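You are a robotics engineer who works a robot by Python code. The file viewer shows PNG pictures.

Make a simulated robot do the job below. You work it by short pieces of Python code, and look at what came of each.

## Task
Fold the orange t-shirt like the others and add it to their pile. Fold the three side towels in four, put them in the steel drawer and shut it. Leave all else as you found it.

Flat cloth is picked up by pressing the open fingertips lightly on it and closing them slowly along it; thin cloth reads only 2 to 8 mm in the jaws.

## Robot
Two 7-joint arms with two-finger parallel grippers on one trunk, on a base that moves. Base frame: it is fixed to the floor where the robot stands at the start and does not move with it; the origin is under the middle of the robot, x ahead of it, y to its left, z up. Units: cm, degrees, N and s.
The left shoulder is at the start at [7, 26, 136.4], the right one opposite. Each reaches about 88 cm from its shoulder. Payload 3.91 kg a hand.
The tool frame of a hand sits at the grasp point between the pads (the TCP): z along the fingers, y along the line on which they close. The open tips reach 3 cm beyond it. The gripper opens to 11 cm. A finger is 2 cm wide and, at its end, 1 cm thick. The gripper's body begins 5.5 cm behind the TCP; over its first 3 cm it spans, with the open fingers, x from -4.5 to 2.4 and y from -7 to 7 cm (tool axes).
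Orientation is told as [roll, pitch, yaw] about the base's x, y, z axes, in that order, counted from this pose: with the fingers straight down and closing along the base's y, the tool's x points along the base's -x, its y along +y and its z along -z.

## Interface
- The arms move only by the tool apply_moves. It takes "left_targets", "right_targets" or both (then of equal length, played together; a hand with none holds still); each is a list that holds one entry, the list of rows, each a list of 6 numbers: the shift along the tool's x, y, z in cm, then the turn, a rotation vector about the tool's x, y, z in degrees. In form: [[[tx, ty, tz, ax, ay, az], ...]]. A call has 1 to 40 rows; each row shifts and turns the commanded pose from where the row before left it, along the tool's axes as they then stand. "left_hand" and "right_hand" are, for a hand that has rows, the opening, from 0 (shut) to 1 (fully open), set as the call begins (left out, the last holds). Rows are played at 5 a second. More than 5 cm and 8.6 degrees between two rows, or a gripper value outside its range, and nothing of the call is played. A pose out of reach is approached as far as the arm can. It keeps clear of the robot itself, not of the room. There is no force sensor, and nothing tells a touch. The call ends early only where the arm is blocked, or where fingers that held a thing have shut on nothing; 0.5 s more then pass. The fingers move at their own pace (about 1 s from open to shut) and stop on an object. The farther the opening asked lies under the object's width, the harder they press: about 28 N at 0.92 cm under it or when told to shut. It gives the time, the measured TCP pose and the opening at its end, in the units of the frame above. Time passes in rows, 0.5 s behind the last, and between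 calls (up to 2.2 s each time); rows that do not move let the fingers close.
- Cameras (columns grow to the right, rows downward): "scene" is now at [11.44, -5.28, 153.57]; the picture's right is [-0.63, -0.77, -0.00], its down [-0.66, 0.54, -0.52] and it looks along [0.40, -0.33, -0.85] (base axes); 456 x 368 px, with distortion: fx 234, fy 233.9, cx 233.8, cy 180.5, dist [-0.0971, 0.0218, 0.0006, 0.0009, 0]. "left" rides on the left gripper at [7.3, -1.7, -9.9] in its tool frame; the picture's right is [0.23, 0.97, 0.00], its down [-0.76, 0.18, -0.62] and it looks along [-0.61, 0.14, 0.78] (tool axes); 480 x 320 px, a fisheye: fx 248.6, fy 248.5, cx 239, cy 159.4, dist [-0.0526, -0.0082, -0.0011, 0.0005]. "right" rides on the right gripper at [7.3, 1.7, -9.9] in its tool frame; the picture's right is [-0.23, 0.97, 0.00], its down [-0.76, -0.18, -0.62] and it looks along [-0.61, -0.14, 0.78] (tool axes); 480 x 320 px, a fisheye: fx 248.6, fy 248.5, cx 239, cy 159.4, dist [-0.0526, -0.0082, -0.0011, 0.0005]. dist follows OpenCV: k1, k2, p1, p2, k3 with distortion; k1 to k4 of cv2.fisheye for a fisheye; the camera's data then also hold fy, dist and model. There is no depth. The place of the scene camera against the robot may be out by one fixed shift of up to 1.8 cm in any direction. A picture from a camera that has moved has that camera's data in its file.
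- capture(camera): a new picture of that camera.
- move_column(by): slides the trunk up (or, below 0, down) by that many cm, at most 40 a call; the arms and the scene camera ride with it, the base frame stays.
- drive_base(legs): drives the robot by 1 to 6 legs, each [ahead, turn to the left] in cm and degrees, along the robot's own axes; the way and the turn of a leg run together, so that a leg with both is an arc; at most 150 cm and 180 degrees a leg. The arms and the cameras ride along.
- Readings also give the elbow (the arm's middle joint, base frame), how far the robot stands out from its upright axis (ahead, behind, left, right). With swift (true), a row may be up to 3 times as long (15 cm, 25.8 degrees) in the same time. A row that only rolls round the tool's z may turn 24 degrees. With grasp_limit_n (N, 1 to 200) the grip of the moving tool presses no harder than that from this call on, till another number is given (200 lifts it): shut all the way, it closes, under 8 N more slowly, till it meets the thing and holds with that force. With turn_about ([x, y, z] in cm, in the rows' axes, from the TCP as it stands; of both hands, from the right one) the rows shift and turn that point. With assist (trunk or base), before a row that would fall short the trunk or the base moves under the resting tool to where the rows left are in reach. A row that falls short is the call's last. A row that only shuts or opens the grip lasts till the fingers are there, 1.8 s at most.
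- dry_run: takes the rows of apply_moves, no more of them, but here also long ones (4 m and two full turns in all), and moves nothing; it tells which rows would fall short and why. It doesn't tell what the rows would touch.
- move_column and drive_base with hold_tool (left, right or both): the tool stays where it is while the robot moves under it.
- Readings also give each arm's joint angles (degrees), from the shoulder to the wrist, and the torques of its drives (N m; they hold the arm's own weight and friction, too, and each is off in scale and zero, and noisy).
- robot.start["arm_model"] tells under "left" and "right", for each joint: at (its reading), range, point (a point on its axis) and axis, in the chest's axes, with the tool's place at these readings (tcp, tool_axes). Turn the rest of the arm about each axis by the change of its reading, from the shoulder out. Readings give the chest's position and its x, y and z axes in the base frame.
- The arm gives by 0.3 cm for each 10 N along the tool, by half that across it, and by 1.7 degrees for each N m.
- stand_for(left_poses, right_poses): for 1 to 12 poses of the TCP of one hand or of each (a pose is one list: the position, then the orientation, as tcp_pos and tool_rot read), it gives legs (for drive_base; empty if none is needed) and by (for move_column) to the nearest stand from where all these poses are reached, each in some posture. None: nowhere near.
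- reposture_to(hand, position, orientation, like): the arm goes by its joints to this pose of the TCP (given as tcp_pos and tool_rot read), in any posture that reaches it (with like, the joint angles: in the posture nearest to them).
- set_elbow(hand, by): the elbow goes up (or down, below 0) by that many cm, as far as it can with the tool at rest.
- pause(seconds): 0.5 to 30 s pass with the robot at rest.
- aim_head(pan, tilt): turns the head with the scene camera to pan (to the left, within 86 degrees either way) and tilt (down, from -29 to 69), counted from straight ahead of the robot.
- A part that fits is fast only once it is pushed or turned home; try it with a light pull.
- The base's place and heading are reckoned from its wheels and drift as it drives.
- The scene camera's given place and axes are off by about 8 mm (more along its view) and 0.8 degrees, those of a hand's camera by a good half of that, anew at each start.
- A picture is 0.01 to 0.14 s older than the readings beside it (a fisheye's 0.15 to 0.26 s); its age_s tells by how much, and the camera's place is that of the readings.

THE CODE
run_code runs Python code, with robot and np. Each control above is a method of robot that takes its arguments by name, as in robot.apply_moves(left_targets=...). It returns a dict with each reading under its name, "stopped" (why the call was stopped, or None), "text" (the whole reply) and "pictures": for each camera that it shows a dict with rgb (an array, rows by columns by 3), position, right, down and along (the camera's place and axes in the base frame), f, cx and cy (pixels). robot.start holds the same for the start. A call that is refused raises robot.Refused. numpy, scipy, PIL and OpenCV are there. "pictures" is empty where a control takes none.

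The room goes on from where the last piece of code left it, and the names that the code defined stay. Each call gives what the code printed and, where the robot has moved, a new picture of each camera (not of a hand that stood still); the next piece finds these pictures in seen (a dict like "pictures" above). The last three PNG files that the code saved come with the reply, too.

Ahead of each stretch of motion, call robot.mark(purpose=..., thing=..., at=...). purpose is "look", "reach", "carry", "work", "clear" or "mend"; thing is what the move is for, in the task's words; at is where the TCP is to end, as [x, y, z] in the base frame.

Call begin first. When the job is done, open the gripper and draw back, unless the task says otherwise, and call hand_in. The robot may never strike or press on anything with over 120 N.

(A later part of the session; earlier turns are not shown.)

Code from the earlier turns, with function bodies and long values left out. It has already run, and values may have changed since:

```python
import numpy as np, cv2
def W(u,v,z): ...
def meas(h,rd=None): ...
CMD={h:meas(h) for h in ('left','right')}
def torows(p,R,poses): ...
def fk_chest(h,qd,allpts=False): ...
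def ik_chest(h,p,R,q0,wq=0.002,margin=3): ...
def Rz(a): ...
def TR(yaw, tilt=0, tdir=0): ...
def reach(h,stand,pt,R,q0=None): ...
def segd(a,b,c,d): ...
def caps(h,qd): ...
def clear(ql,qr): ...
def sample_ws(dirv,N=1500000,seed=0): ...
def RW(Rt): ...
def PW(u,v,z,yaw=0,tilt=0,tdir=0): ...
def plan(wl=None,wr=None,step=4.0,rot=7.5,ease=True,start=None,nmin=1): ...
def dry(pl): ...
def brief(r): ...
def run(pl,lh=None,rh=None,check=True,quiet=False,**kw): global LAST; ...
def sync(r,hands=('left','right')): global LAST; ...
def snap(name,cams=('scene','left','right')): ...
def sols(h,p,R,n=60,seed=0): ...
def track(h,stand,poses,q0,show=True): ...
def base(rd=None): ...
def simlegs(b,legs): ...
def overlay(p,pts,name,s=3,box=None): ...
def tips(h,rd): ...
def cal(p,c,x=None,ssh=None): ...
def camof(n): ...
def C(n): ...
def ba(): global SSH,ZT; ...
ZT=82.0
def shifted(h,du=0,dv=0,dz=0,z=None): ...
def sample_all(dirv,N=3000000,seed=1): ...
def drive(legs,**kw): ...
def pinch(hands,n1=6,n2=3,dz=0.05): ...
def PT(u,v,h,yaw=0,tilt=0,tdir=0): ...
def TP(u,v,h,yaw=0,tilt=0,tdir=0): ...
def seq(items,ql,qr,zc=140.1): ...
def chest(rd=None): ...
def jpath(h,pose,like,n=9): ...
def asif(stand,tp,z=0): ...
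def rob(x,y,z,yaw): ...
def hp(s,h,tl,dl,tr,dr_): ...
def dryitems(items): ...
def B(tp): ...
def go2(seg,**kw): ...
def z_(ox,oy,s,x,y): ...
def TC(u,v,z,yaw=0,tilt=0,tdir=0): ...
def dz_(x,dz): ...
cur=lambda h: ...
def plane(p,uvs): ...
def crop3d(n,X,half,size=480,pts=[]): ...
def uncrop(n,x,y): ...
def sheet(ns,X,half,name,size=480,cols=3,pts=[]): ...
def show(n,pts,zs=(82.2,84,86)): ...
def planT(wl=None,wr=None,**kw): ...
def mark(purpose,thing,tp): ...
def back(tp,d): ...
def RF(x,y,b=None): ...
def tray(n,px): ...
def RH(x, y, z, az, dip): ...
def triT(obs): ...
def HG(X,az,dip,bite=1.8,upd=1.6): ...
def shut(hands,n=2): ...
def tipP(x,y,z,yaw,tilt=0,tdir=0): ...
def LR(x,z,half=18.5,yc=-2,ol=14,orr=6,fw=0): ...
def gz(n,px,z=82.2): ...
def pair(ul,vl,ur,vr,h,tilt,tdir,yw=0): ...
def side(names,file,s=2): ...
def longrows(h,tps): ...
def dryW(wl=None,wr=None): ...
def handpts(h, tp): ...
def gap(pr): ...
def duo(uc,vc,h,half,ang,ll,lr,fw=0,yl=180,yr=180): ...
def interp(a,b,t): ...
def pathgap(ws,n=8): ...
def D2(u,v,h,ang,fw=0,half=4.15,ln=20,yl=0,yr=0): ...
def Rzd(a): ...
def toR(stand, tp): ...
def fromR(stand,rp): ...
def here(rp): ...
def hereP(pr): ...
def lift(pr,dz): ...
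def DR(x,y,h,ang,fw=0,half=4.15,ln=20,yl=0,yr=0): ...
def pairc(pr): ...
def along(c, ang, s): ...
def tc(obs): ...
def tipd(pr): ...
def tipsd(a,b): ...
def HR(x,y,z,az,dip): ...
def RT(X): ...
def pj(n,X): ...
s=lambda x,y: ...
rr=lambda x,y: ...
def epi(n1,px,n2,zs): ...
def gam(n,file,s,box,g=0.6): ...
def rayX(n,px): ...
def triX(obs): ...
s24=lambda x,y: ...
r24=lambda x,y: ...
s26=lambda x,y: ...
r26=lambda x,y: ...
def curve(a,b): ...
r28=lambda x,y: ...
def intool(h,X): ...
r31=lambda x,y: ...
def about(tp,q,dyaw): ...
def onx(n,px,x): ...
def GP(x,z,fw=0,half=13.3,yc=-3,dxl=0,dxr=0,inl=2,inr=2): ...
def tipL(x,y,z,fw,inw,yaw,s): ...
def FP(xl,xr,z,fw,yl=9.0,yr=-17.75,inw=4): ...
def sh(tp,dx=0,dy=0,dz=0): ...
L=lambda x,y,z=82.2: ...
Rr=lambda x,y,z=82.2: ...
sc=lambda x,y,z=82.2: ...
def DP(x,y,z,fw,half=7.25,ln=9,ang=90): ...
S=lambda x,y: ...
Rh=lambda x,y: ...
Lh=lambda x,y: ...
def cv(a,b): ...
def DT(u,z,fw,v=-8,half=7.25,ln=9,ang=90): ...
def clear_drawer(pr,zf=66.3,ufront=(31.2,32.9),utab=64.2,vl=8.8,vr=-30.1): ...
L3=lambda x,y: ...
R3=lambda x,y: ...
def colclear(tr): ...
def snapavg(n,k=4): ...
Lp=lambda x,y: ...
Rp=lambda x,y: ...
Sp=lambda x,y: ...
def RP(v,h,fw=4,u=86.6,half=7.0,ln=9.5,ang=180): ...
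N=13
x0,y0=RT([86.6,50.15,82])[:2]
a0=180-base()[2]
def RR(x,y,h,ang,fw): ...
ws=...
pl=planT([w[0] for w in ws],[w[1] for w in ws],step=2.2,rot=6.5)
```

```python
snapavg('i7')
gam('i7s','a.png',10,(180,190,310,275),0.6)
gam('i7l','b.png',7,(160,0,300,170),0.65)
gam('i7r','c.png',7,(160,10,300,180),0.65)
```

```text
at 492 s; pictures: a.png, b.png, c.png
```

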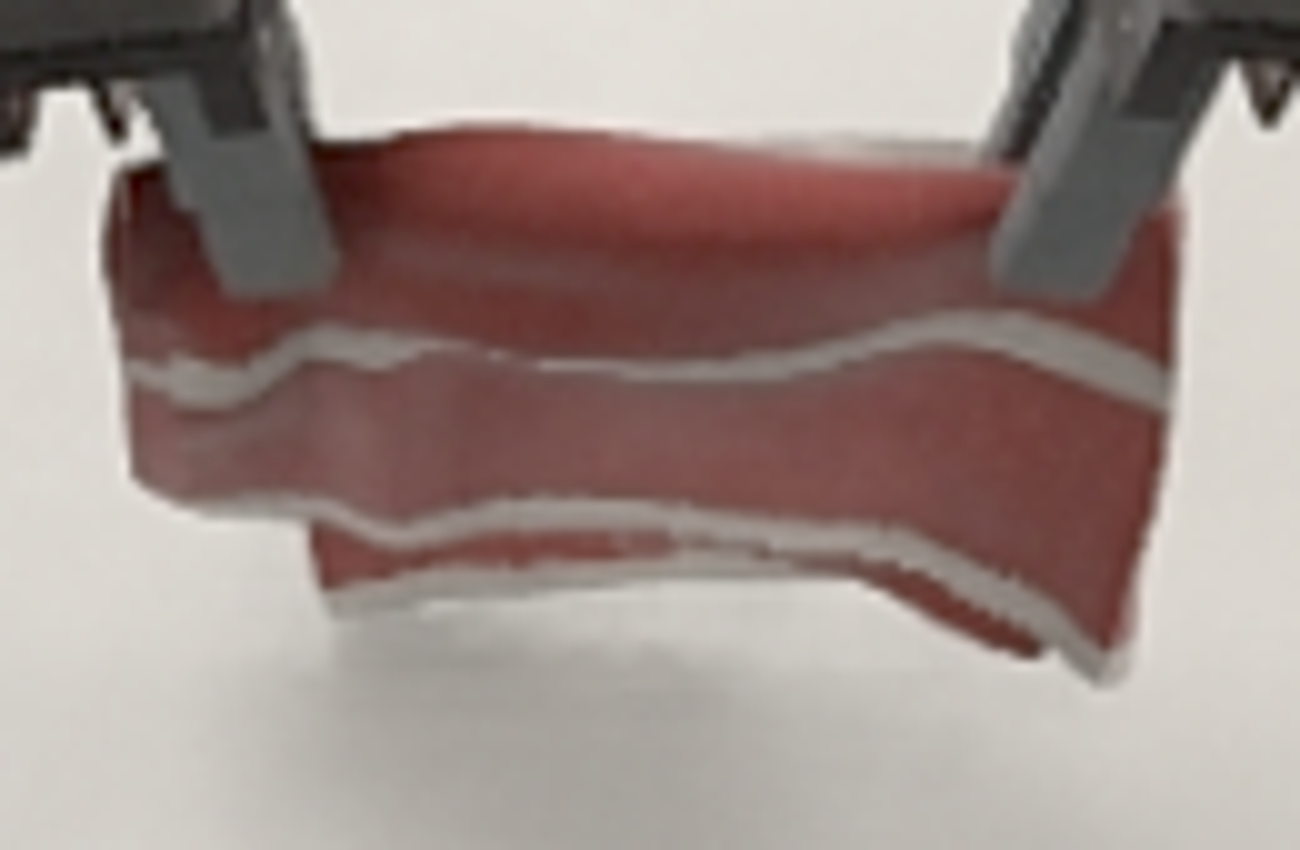

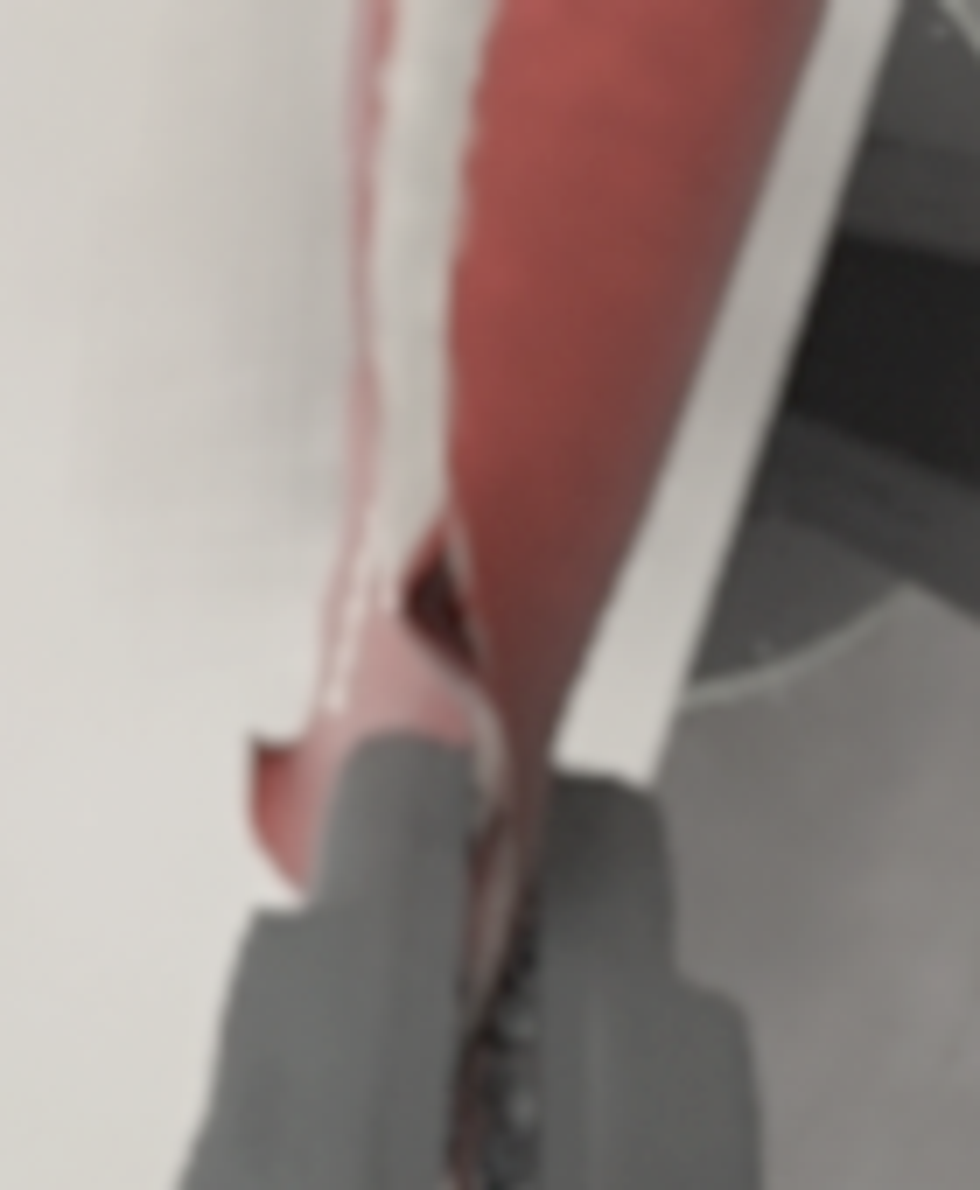

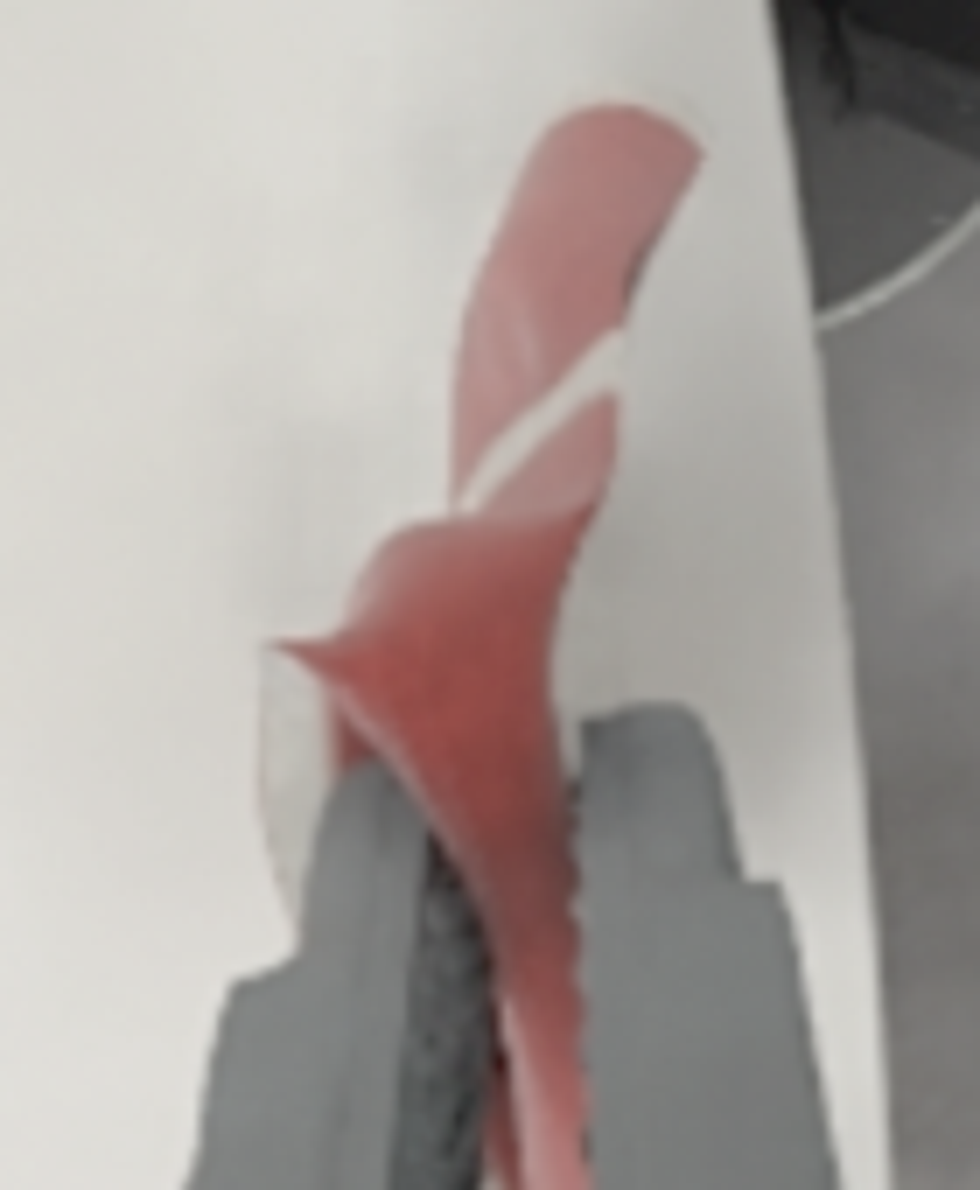

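```python
S7=lambda x,y:('i7s',(180+x/10-.5,190+y/10-.5)); L7=lambda x,y:('i7l',(160+x/7-.5,y/7-.5)); R7=lambda x,y:('i7r',(160+x/7-.5,10+y/7-.5))
for nm,p in [('Ltip',(280,297)),('Rtip',(1050,300)),('rear BL',(330,615)),('front BL',(140,490)),('front TL',(122,178)),('BR',(1105,685))]:
    print(nm,[onx(*S7(*p),x).tolist() for x in (30,31.5,33,34.5)])
print('BR',RT(triT([S7(1105,685),R7(715,140)])[0]),triT([S7(1105,685),R7(715,140)])[1])
for p in [(255,742),(300,895),(330,710),(410,500),(420,100)]:
    print(p,[RT(gz(*L7(*p),z)).round(1).tolist() for z in (97,95,93,90,86)])
for h in ('left','right'):
    p,R=cur(h); print(h,RT(p+3*R[:,2]))
```

```text
Ltip [[30.0, 4.1, 98.3], [31.5, 4.6, 94.8], [33.0, 5.0, 91.2], [34.5, 5.4, 87.7]]
Rtip [[30.0, -9.4, 98.1], [31.5, -10.3, 94.5], [33.0, -11.1, 91.0], [34.5, -11.9, 87.4]]
rear BL [[30.0, 4.9, 78.1], [31.5, 5.4, 72.7], [33.0, 5.9, 67.3], [34.5, 6.4, 61.9]]
front BL [[30.0, 8.2, 87.7], [31.5, 9.0, 83.2], [33.0, 9.8, 78.7], [34.5, 10.6, 74.2]]
front TL [[30.0, 6.2, 103.1], [31.5, 6.8, 100.0], [33.0, 7.4, 96.9], [34.5, 8.0, 93.8]]
BR [[30.0, -16.1, 70.7], [31.5, -17.5, 64.6], [33.0, -19.0, 58.5], [34.5, -20.4, 52.4]]
BR [ 25.64 -11.92  88.34] [0.02 0.02]
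(255, 742) [[33.5, 3.8, 97.0], [33.1, 4.4, 95.0], [32.6, 5.1, 93.0], [31.9, 6.1, 90.0], [31.0, 7.4, 86.0]]
(300, 895) [[32.9, 5.0, 97.0], [32.4, 5.8, 95.0], [31.8, 6.7, 93.0], [31.0, 8.0, 90.0], [29.9, 9.7, 86.0]]
(330, 710) [[33.0, 3.4, 97.0], [32.4, 4.1, 95.0], [31.9, 4.7, 93.0], [31.1, 5.6, 90.0], [30.0, 6.8, 86.0]]
(410, 500) [[32.7, 1.8, 97.0], [32.1, 2.1, 95.0], [31.6, 2.4, 93.0], [30.7, 2.9, 90.0], [29.5, 3.6, 86.0]]
(420, 100) [[33.3, -1.2, 97.0], [32.8, -1.4, 95.0], [32.4, -1.5, 93.0], [31.6, -1.8, 90.0], [30.7, -2.1, 86.0]]
left [31.5  4.5 97. ]
right [31.5 -9.5 97. ]
at 492 s; pictures: none, as the robot has not moved
```

```python
robot.mark(purpose='look',thing='red side towel',at=[round(float(x),1) for x in CMD['right'][0]])
r=robot.aim_head(pan=45,tilt=60); sync(r)
snapavg('i8')
c=pj('i8s',np.array([*RF(29,-2),90])); print(c,RT(tray('i8s',(0,0))[0]),RT(tray('i7s',(0,0))[0]))
bx=(int(c[0]-70),int(c[1]-60),int(c[0]+70),int(c[1]+60)); print(bx)
gam('i8s','a.png',9,bx,0.6)
```

```text
t 493.5 stop None | base [56.73, 32.86, -18.4] chest 120.3
 left uvz [73.46 57.12 99.83] err [0. 0. 0.] 0.0deg w 0.37 elb [ 83.  85. 131.] q [ 107   15 -101  129  -58   20  -60]
 right uvz [74.23 42.13 99.84] err [0. 0. 0.] 0.0deg w 1.05 elb [ 85.  15. 130.] q [ 107   23 -101  133  -60   21  115]
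[329.12 268.19] [ 10.9    5.59 136.11] [ 13.81  -0.57 136.45]
(259, 208, 399, 328)
at 494 s; pictures: scene, a.png
```

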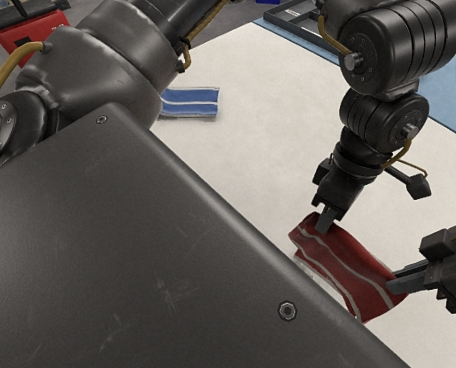

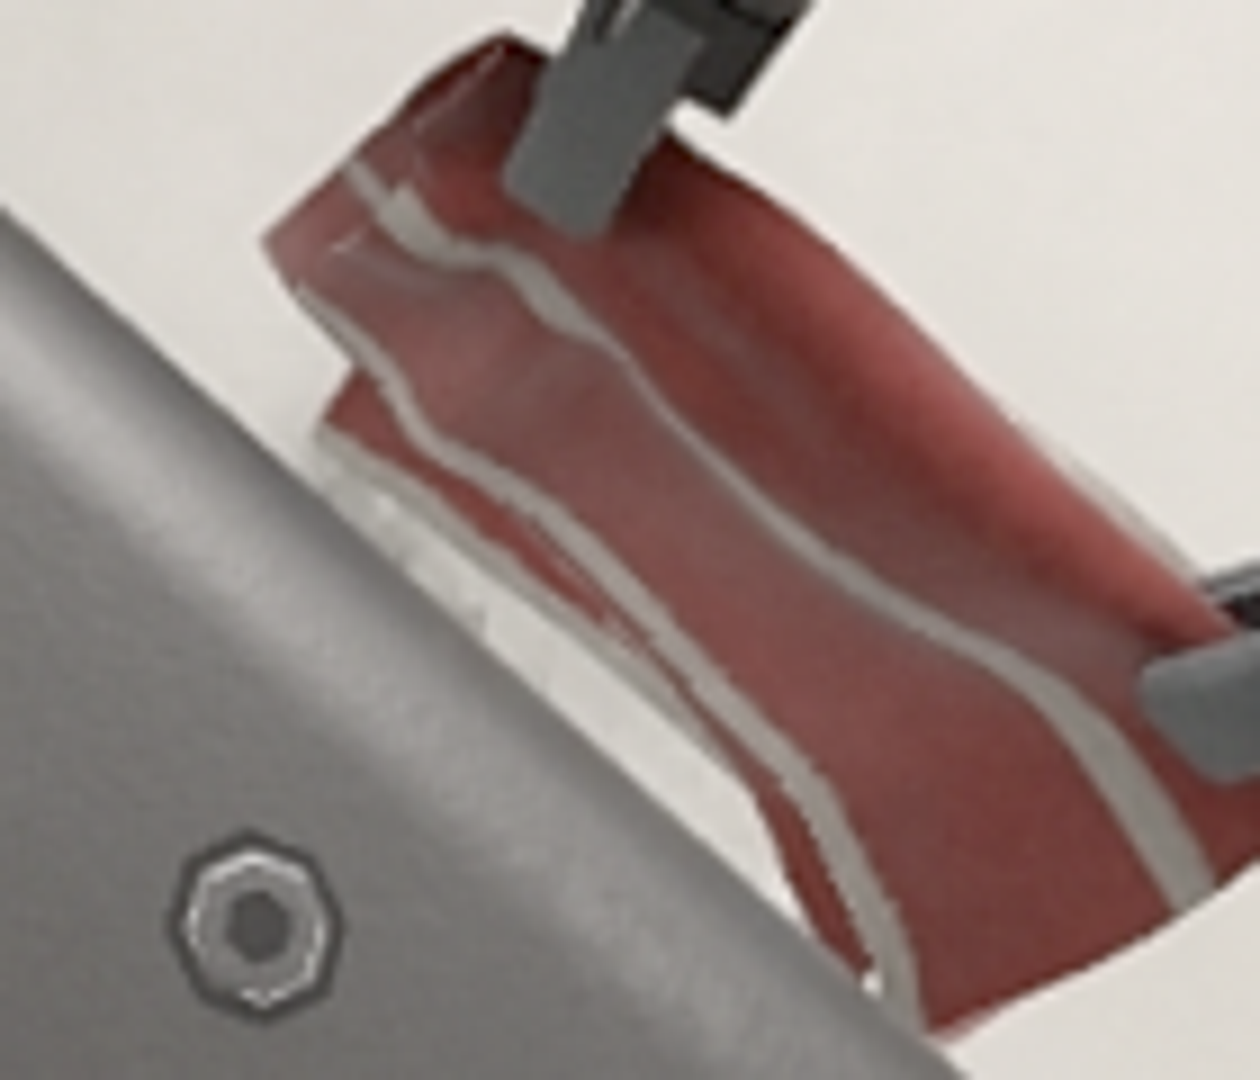

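```python
S8=lambda x,y:('i8s',(259+x/9-.5,208+y/9-.5))
for nm,a,b in [('Ltip a',(228,297),(505,192)),('Ltip b',(332,292),(590,238)),('rear BL',(328,612),(312,445)),('front BL 2nd',(134,476),(262,245)),('front BL top',(190,505),(298,288)),('kink',(395,540),(425,452)),('TL',(124,178),(505,35)),('Rtip',(993,278),(1142,700))]:
    X,res=triT([S7(*a),S8(*b)]); print(nm,RT(X).round(1),res)
```

```text
Ltip a [29.8  4.9 98.2] [0.27 0.27]
Ltip b [30.1  3.2 98. ] [0.13 0.13]
rear BL [28.2  4.3 83.6] [0.3 0.3]
front BL 2nd [29.9  8.2 87.7] [0.41 0.41]
front BL top [29.2  6.9 88.5] [0.24 0.24]
kink [28.4  2.5 88.4] [0.35 0.35]
TL [31.5  6.7 99.6] [0.17 0.17]
Rtip [29.8 -8.4 98.9] [0.32 0.32]
at 494 s; pictures: none, as the robot has not moved
```

```python
r=robot.aim_head(pan=0,tilt=58); sync(r)
legs=[(-44,65),(-34,0),(0,-67.5)]
tr=simlegs(base(),legs); print(tr[[19,39,59]].round(1),colclear(tr))
robot.mark(purpose='carry',thing='red side towel',at=[round(float(x),1) for x in W(49,-15.5,73.5)])
r=drive(legs)
snapavg('j1')
side(['j1l','j1r'],'a.png',2)
gam('j1s','b.png',5,(140,120,340,300),0.7)
```

```text
t 495.0 stop None | base [56.73, 32.86, -18.4] chest 120.3
 left uvz [73.46 57.12 99.83] err [0. 0. 0.] 0.0deg w 0.37 elb [ 83.  85. 131.] q [ 107   15 -101  129  -58   20  -60]
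 right uvz [74.23 42.13 99.84] err [0. 0. 0.] 0.0deg w 1.05 elb [ 85.  15. 130.] q [ 107   23 -101  133  -60   21  115]
[[ 7.2 27.  67.4]
 [-5.9 -4.4 67.4]
 [-5.9 -4.4 -0.1]] 12.732885309812923
t 503.4 stop None | base [-5.62, -2.66, -20.3] chest 120.3
 left uvz [27.86  0.75 99.87] err [0. 0. 0.] 0.0deg w 0.37 elb [ 38.  28. 131.] q [ 107   14 -101  129  -58   20  -60]
 right uvz [ 28.17 -14.19  99.82] err [0. 0. 0.] 0.0deg w 1.05 elb [ 38. -42. 130.] q [ 107   23 -101  134  -60   20  115]
base [-4.31 -4.48  0.5 ]
at 504 s; pictures: scene, right, left, a.png, b.png
```

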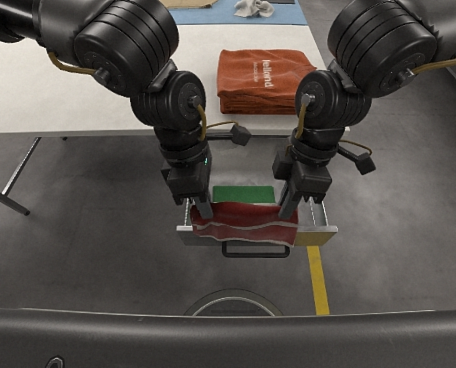

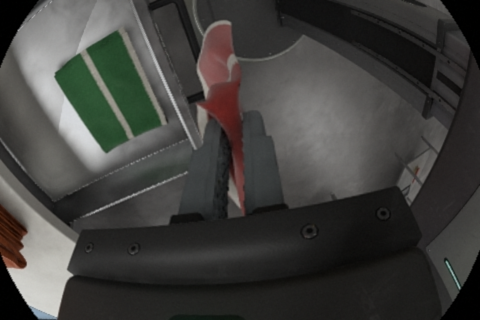

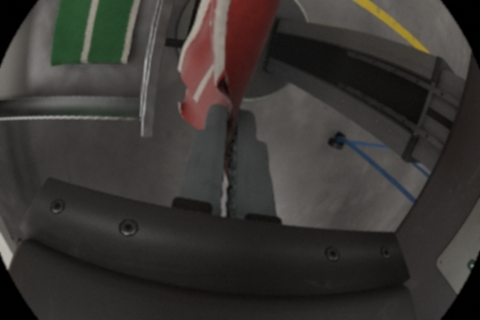

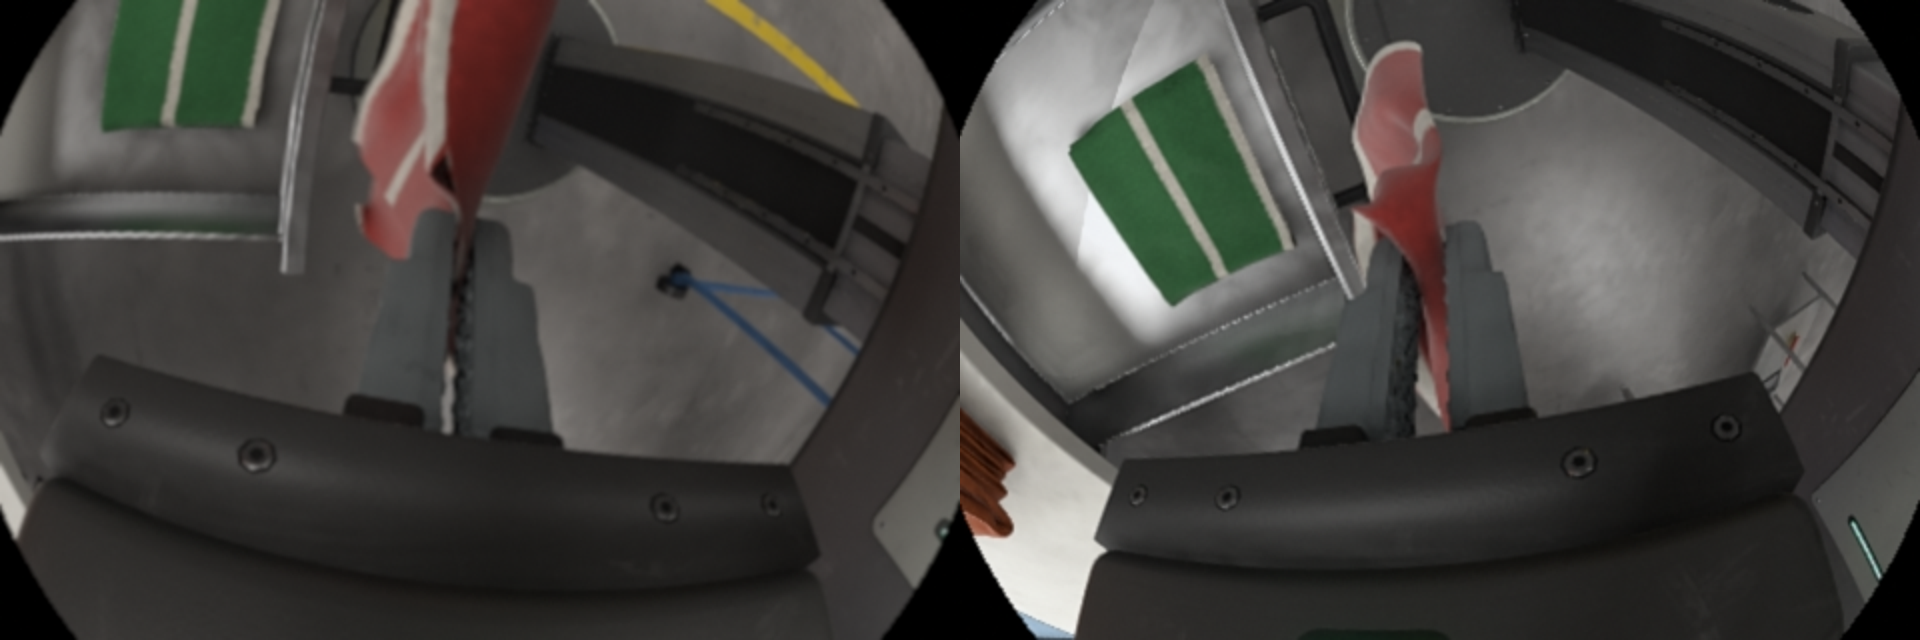

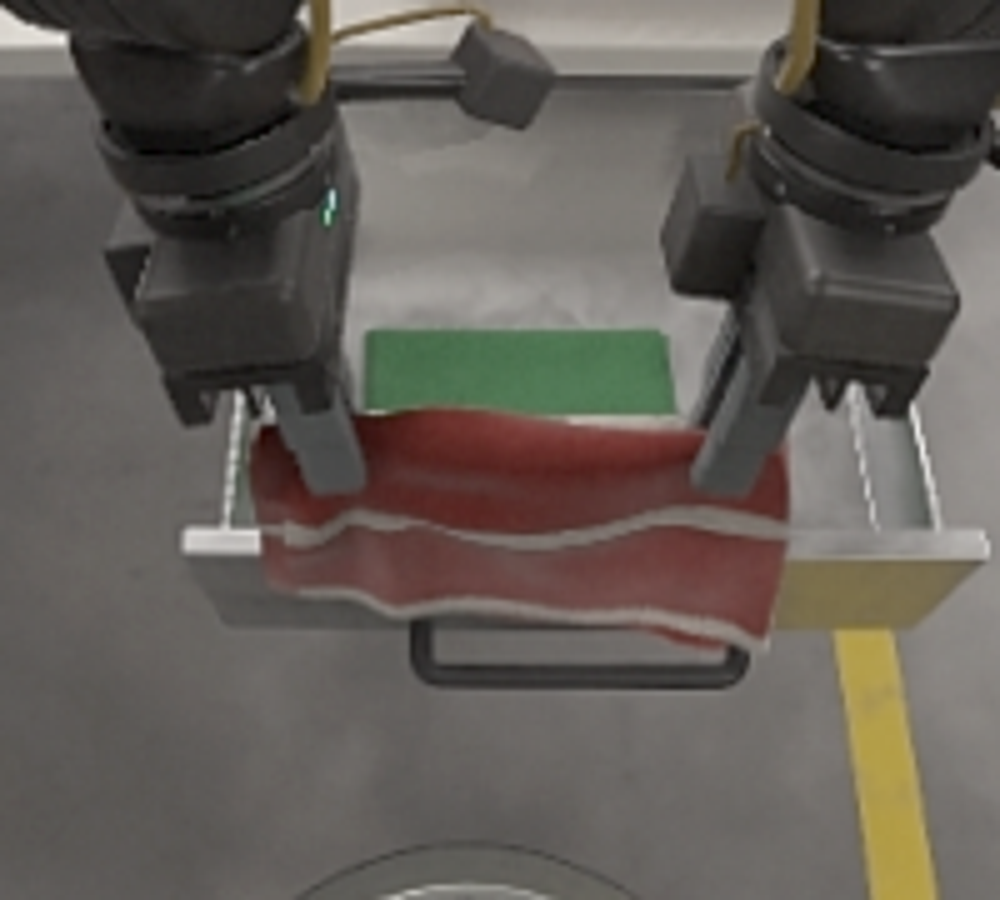

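```python
Lp=lambda x,y:('j1l',(x/2-.5,y/2-.5)); Rp=lambda x,y:('j1r',((x-960)/2-.5,y/2-.5)); Sp=lambda x,y:('j1s',(140+x/5-.5,120+y/5-.5))
for nm,ob in [('g rimL',[Lp(103,131),Rp(1172,306),Sp(366,331)]),('g freeL',[Lp(255,127),Rp(1294,247)]),('g rimR',[Rp(1070,152),Sp(664,331)]),('panelL in',[Lp(282,273),Sp(184,533)]),('panelL out',[Lp(304,273),Sp(183,552)]),('red BR',[Rp(1422,45),Sp(768,648)])]:
    X,res=triT(ob); print(nm,X.round(1),res)
print(gz(*Rp(1210,58),68.7),gz(*Sp(988,535),78.4),gz(*Sp(600,45),82))
gam('j1l','a.png',7,(160,0,300,170),0.65)
gam('j1r','b.png',7,(160,10,300,180),0.65)
for p in [(356,143),(390,200),(358,205),(398,258)]:
    print(p,[gz(*Lp(*p),z).round(1).tolist() for z in (97,94,91,87,83.5)])
```

```text
g rimL [50.1  2.9 68.2] [0.11 0.07 0.15]
g freeL [35.6  2.6 68.3] [0.11 0.11]
g rimR [ 49.6 -17.2  69.6] [0.1 0.1]
panelL in [31.8 10.7 78.3] [0.08 0.08]
panelL out [30.3 10.3 79.2] [0.03 0.03]
red BR [ 23.5 -17.3  87. ] [0.1 0.1]
[ 35.28 -17.78  68.7 ] [ 31.92 -32.02  78.4 ] [ 63.72 -12.46  82.  ]
(356, 143) [[30.3, -2.1, 97.0], [29.9, -1.5, 94.0], [29.6, -1.0, 91.0], [29.1, -0.2, 87.0], [28.6, 0.4, 83.5]]
(390, 200) [[29.2, -0.7, 97.0], [28.5, 0.2, 94.0], [27.9, 1.1, 91.0], [27.0, 2.3, 87.0], [26.2, 3.4, 83.5]]
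(358, 205) [[30.0, -0.5, 97.0], [29.5, 0.5, 94.0], [29.1, 1.4, 91.0], [28.5, 2.7, 87.0], [27.9, 3.8, 83.5]]
(398, 258) [[28.7, 0.9, 97.0], [27.9, 2.2, 94.0], [27.1, 3.6, 91.0], [26.1, 5.3, 87.0], [25.1, 6.8, 83.5]]
at 504 s; pictures: a.png, b.png
```

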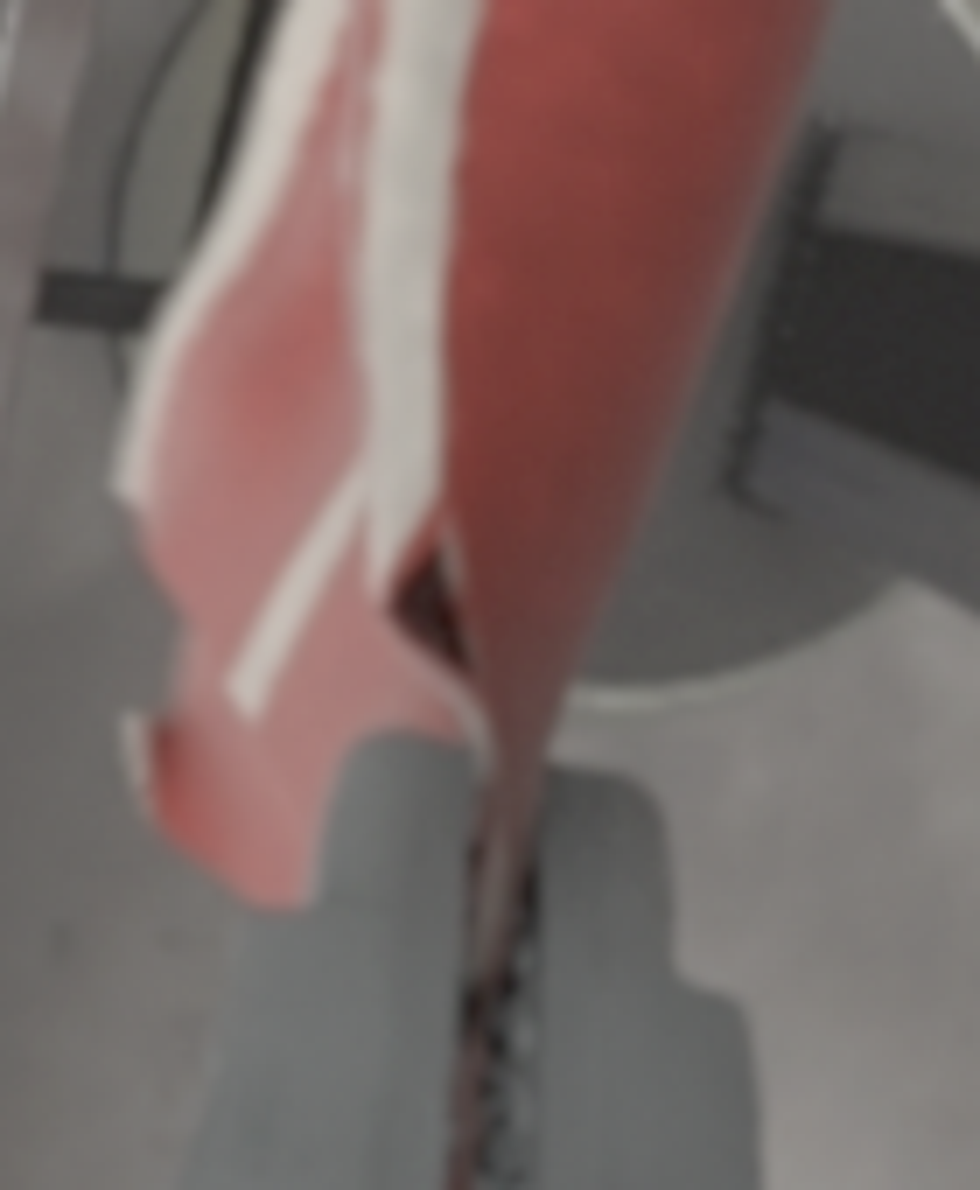

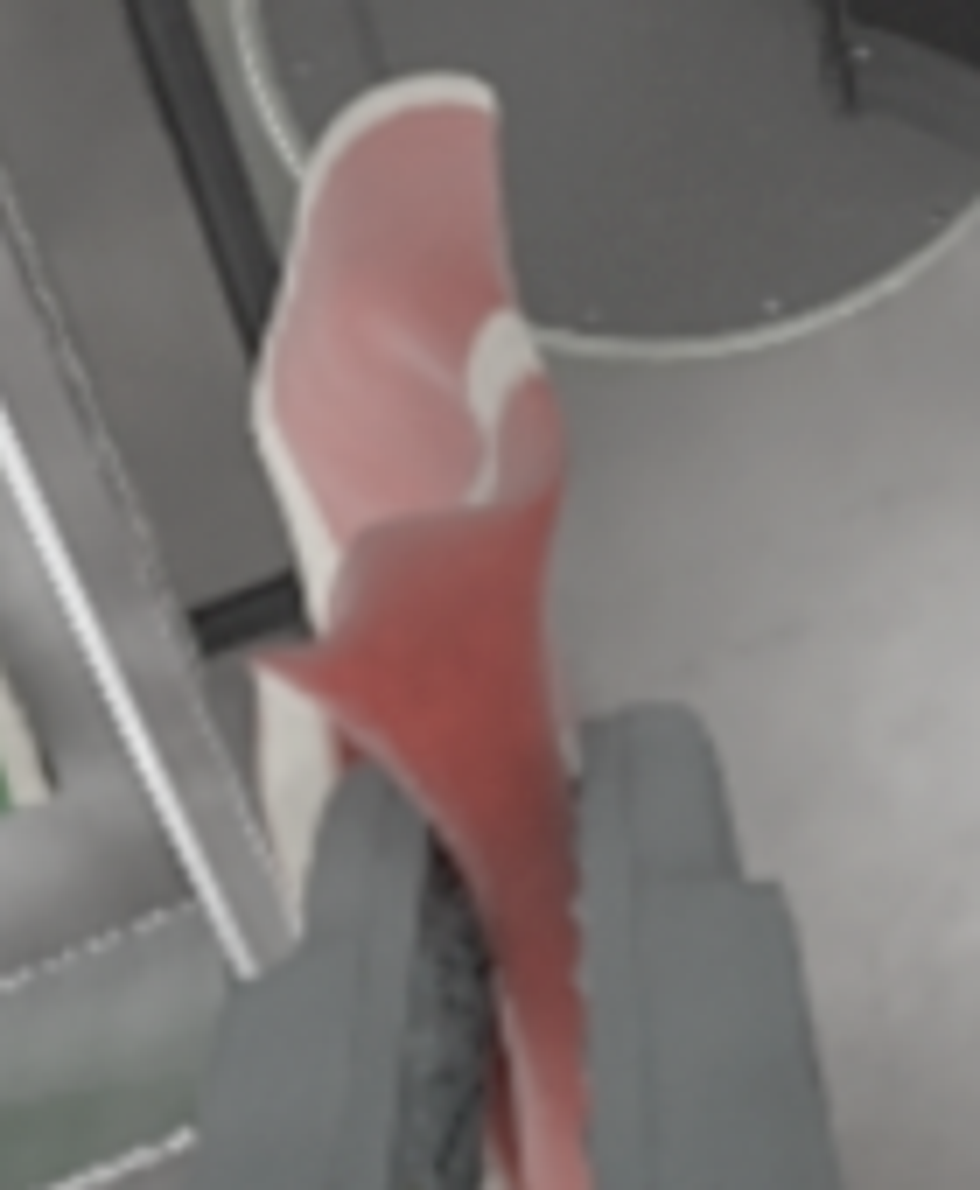

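```python
def RD(ul,ur,z,fw,v=-7.6,half=7.0,ln=9.5):
    ang=90+np.degrees(np.arcsin((ur-ul)/(2*half)))
    return D2((ul+ur)/2,v,z-ZT,ang,fw,half,ln)
cd=lambda w:clear_drawer(w,ufront=(30.4,31.9),utab=63.7,vl=9.0,vr=-30)
t=RD(36.3,38.6,83.3,20); print([(p[0]+3*p[1][:,2]).round(1) for p in t])
ws=[RD(32,32.8,96.5,18),RD(36.2,38.2,93.5,19),RD(36.5,38.8,88,20),t]
print([cd(w) for w in ws[-1:]+[RD(47.5,47.5,70.8,24)]])
pl=planT([w[0] for w in ws],[w[1] for w in ws],step=1.8); print(len(pl['left']))
r=run(pl)
snap('j2')
side(['j2l','j2r'],'a.png',2)
gam('j2s','b.png',5,(140,120,340,300),0.7)
```

```text
[array([36.3, -0.7, 83.3]), array([ 38.6, -14.5,  83.3])]
[{'panel': 5.3, 'table': 16.6, 'wl': 10.0, 'wr': 16.1, 'pile': 19.2}, {'panel': 12.3, 'table': 3.5, 'wl': 3.3, 'wr': 5.1, 'pile': 4.6}]
14
t 508.1 stop None | base [-5.61, -2.66, -20.3] chest 120.3
 left uvz [37.28 -0.06 86.01] err [ 0.07 -0.02 -0.07] 0.1deg w 0.37 elb [ 40.  27. 120.] q [  92   12 -113  102  -55   16  -79]
 right uvz [ 39.7  -14.72  86.08] err [ 0.03  0.11 -0.  ] 0.1deg w 1.05 elb [ 40. -37. 122.] q [  94   15 -117   98  -60   22   75]
at 508 s; pictures: scene, right, left, a.png, b.png
```

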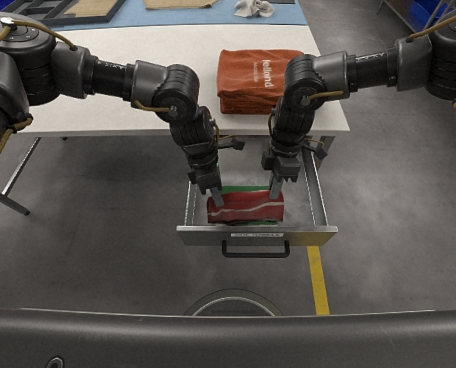

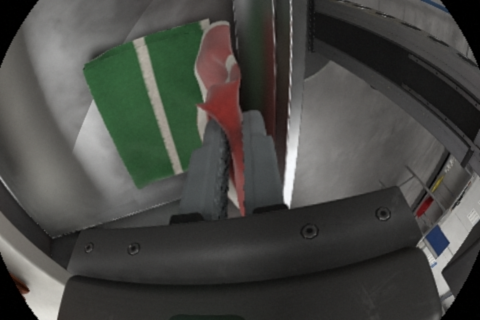

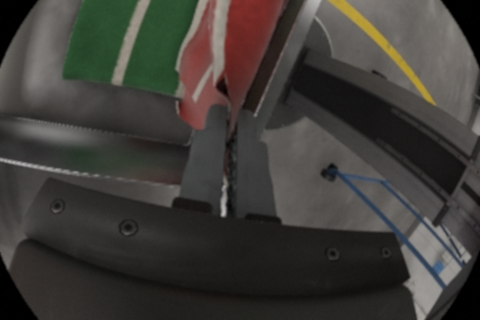

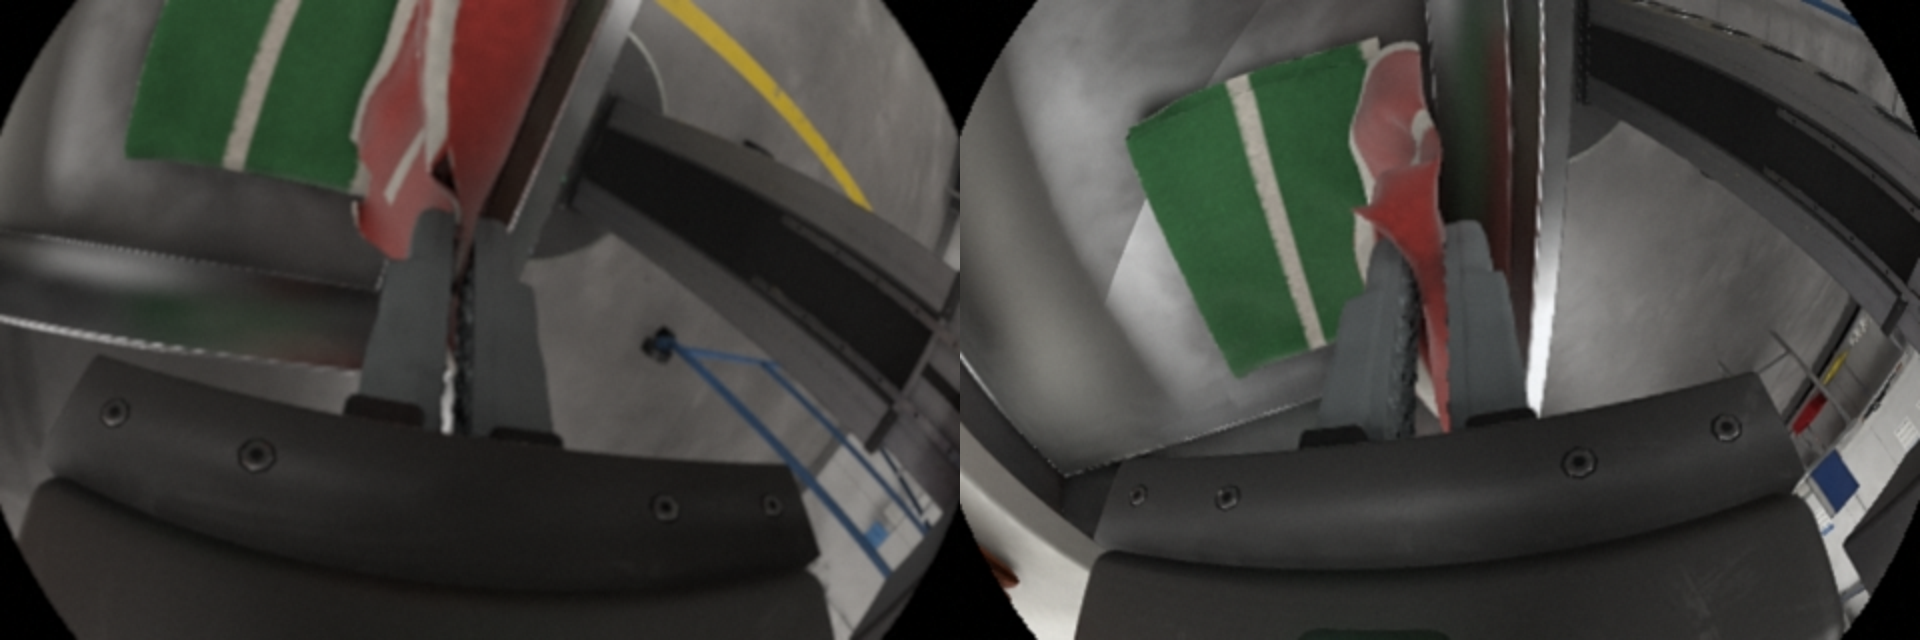

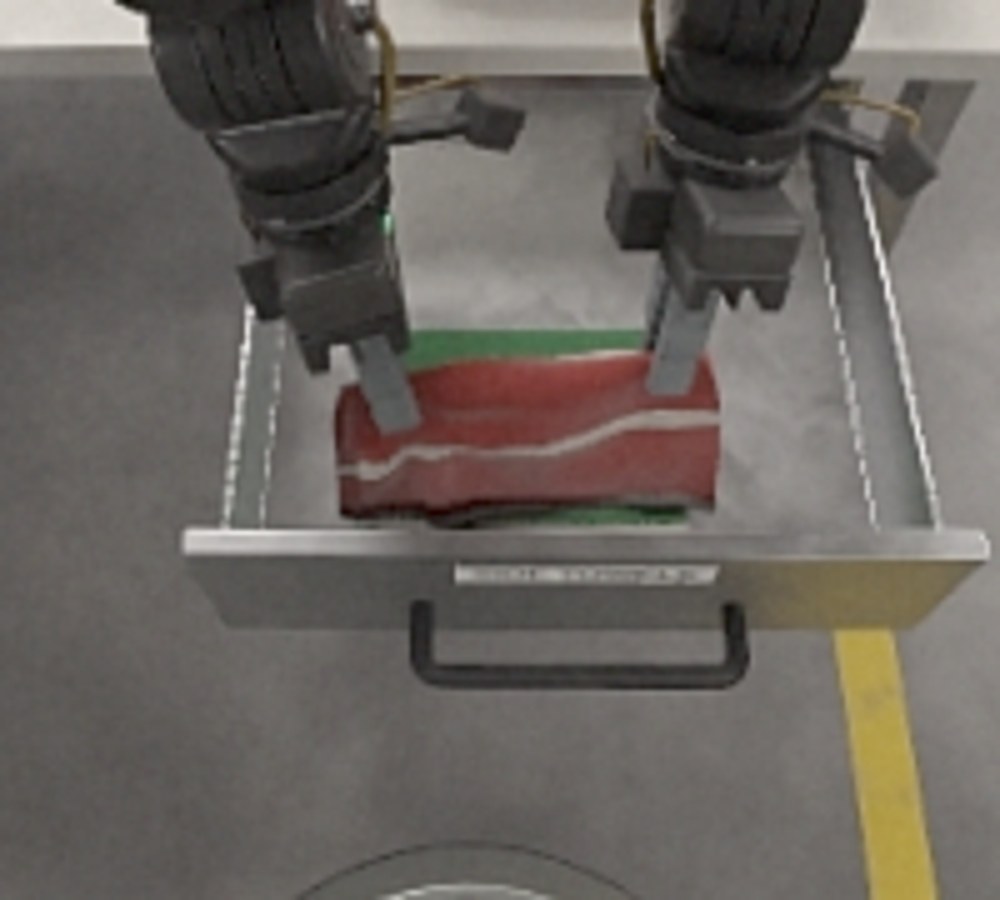

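```python
snap('j3')
print([gz('j2l',(352/2,140/2),z).round(1).tolist() for z in (71,70,69)],[gz('j2l',(355/2,203/2),z).round(1).tolist() for z in (75,74,73)])
ws=[RD(36.8,38.9,82.0,21),RD(38.6,40.0,81.0,23),RD(39.6,40.6,80.0,24),RD(39.8,40.8,77.6,24)]
pl=planT([w[0] for w in ws],[w[1] for w in ws],step=0.9); print(len(pl['left']))
r=run(pl)
snap('j4')
side(['j4l','j4r'],'a.png',2)
gam('j4s','b.png',7,(170,150,320,260),0.7)
```

```text
[[37.7, -0.7, 71.0], [37.5, -0.6, 70.0], [37.3, -0.4, 69.0]] [[37.5, 1.3, 75.0], [37.2, 1.6, 74.0], [37.0, 1.9, 73.0]]
10
t 511.1 stop None | base [-5.61, -2.66, -20.3] chest 120.3
 left uvz [41.02 -0.02 80.25] err [ 0.06  0.01 -0.05] 0.2deg w 0.37 elb [ 40.  23. 117.] q [  87    6 -120   82  -54   26  -96]
 right uvz [ 42.02 -14.93  80.29] err [-0.01  0.06 -0.01] 0.4deg w 1.05 elb [ 40. -36. 117.] q [  87   12 -120   83  -59   26   70]
at 511 s; pictures: scene, right, left, a.png, b.png
```

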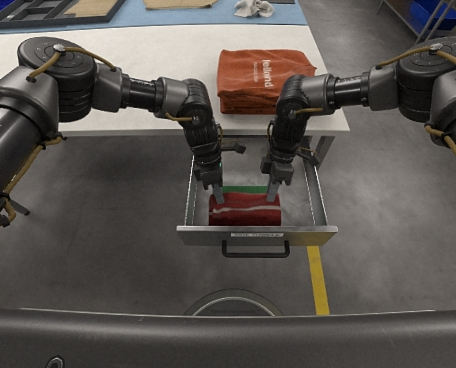

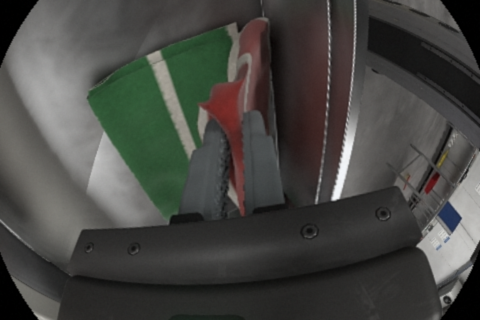

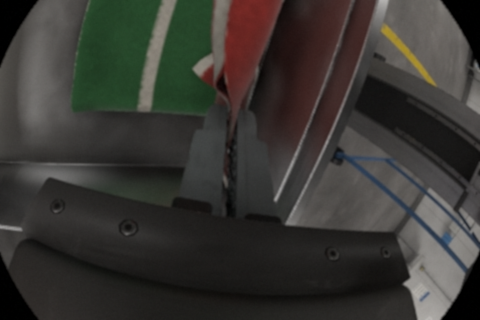

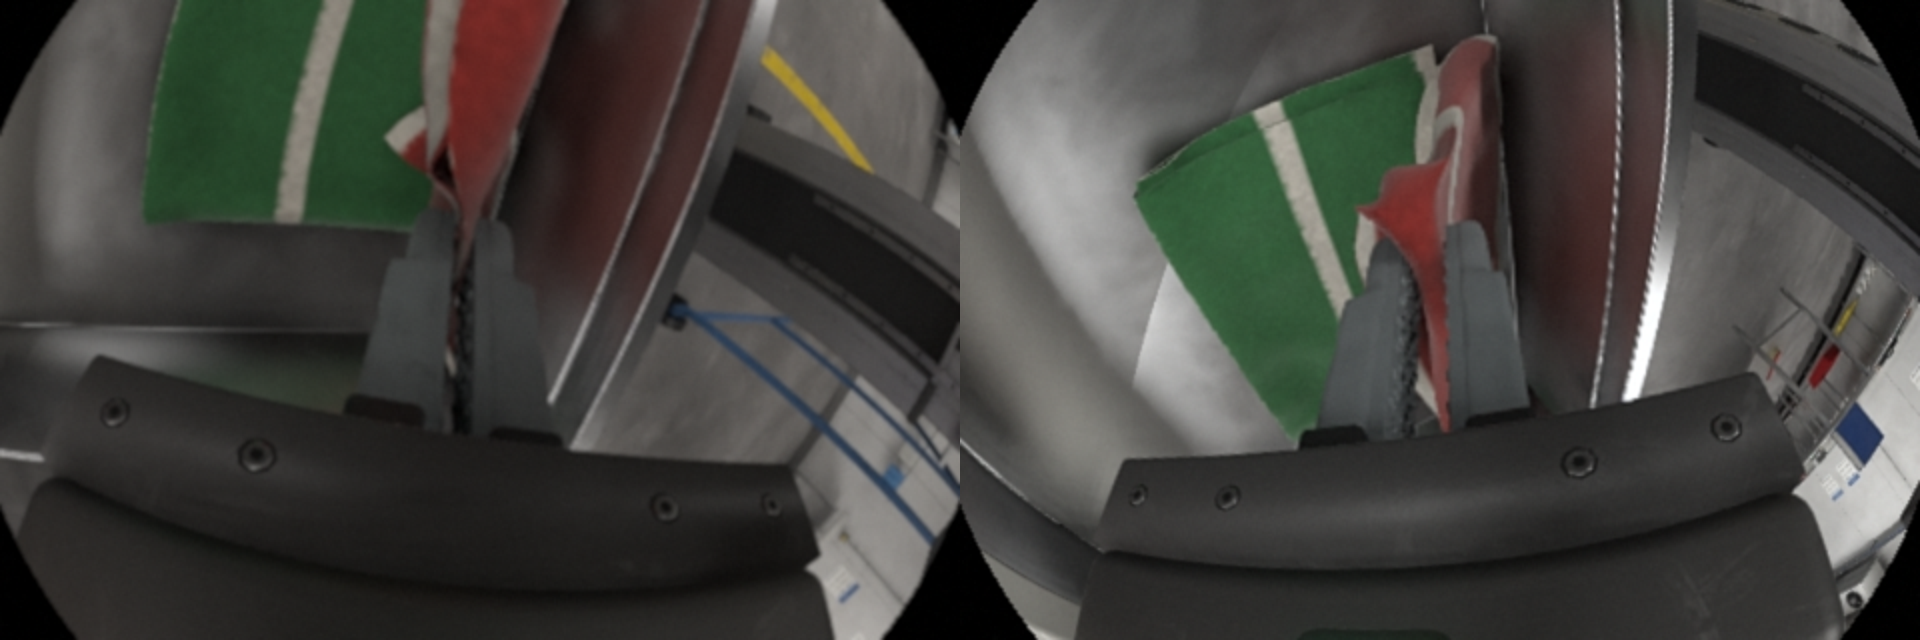

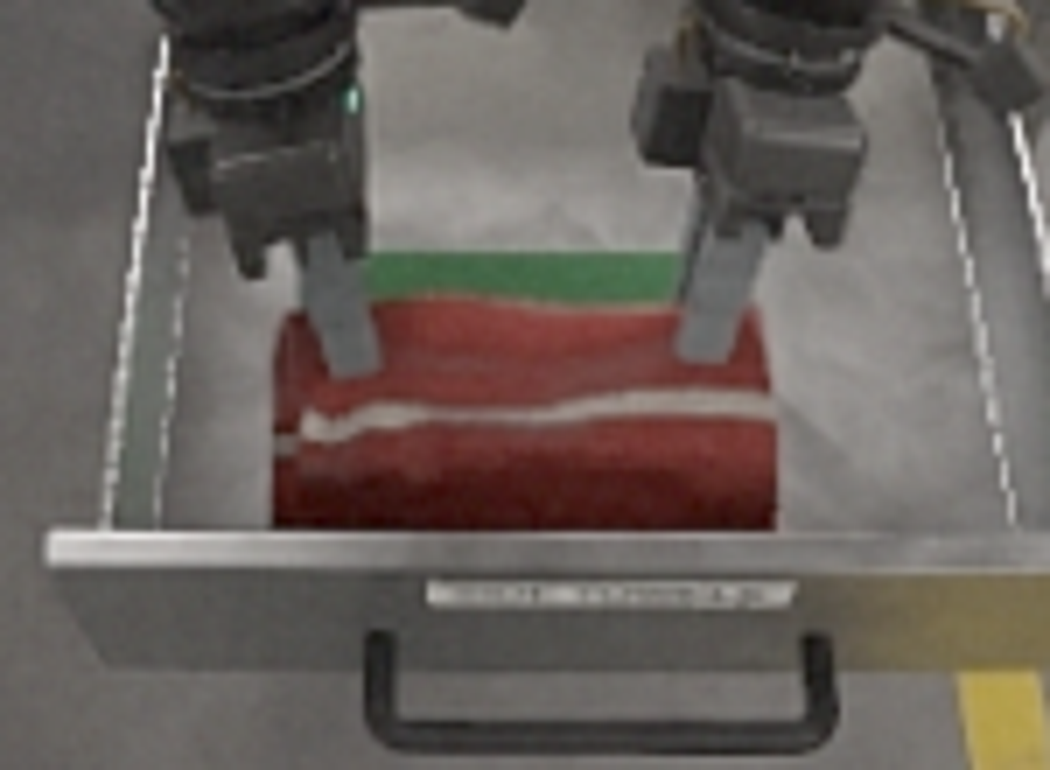

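```python
snapavg('j5')
gam('j5l','a.png',7,(150,0,300,150),0.55)
gam('j5r','b.png',7,(170,0,320,170),0.55)
for p in [(386,138),(420,108),(428,172)]: print(p,gz('j5l',(p[0]/2,p[1]/2),68.8).round(1))
print('BR',[gz('j5r',((1495-960)/2,38/2),z).round(1).tolist() for z in (70,69,68)])
```

```text
(386, 138) [39.8 -1.7 68.8]
(420, 108) [38.6 -3.3 68.8]
(428, 172) [37.4 -0.5 68.8]
BR [[33.5, -18.3, 70.0], [33.0, -18.1, 69.0], [32.4, -17.8, 68.0]]
at 511 s; pictures: a.png, b.png
```

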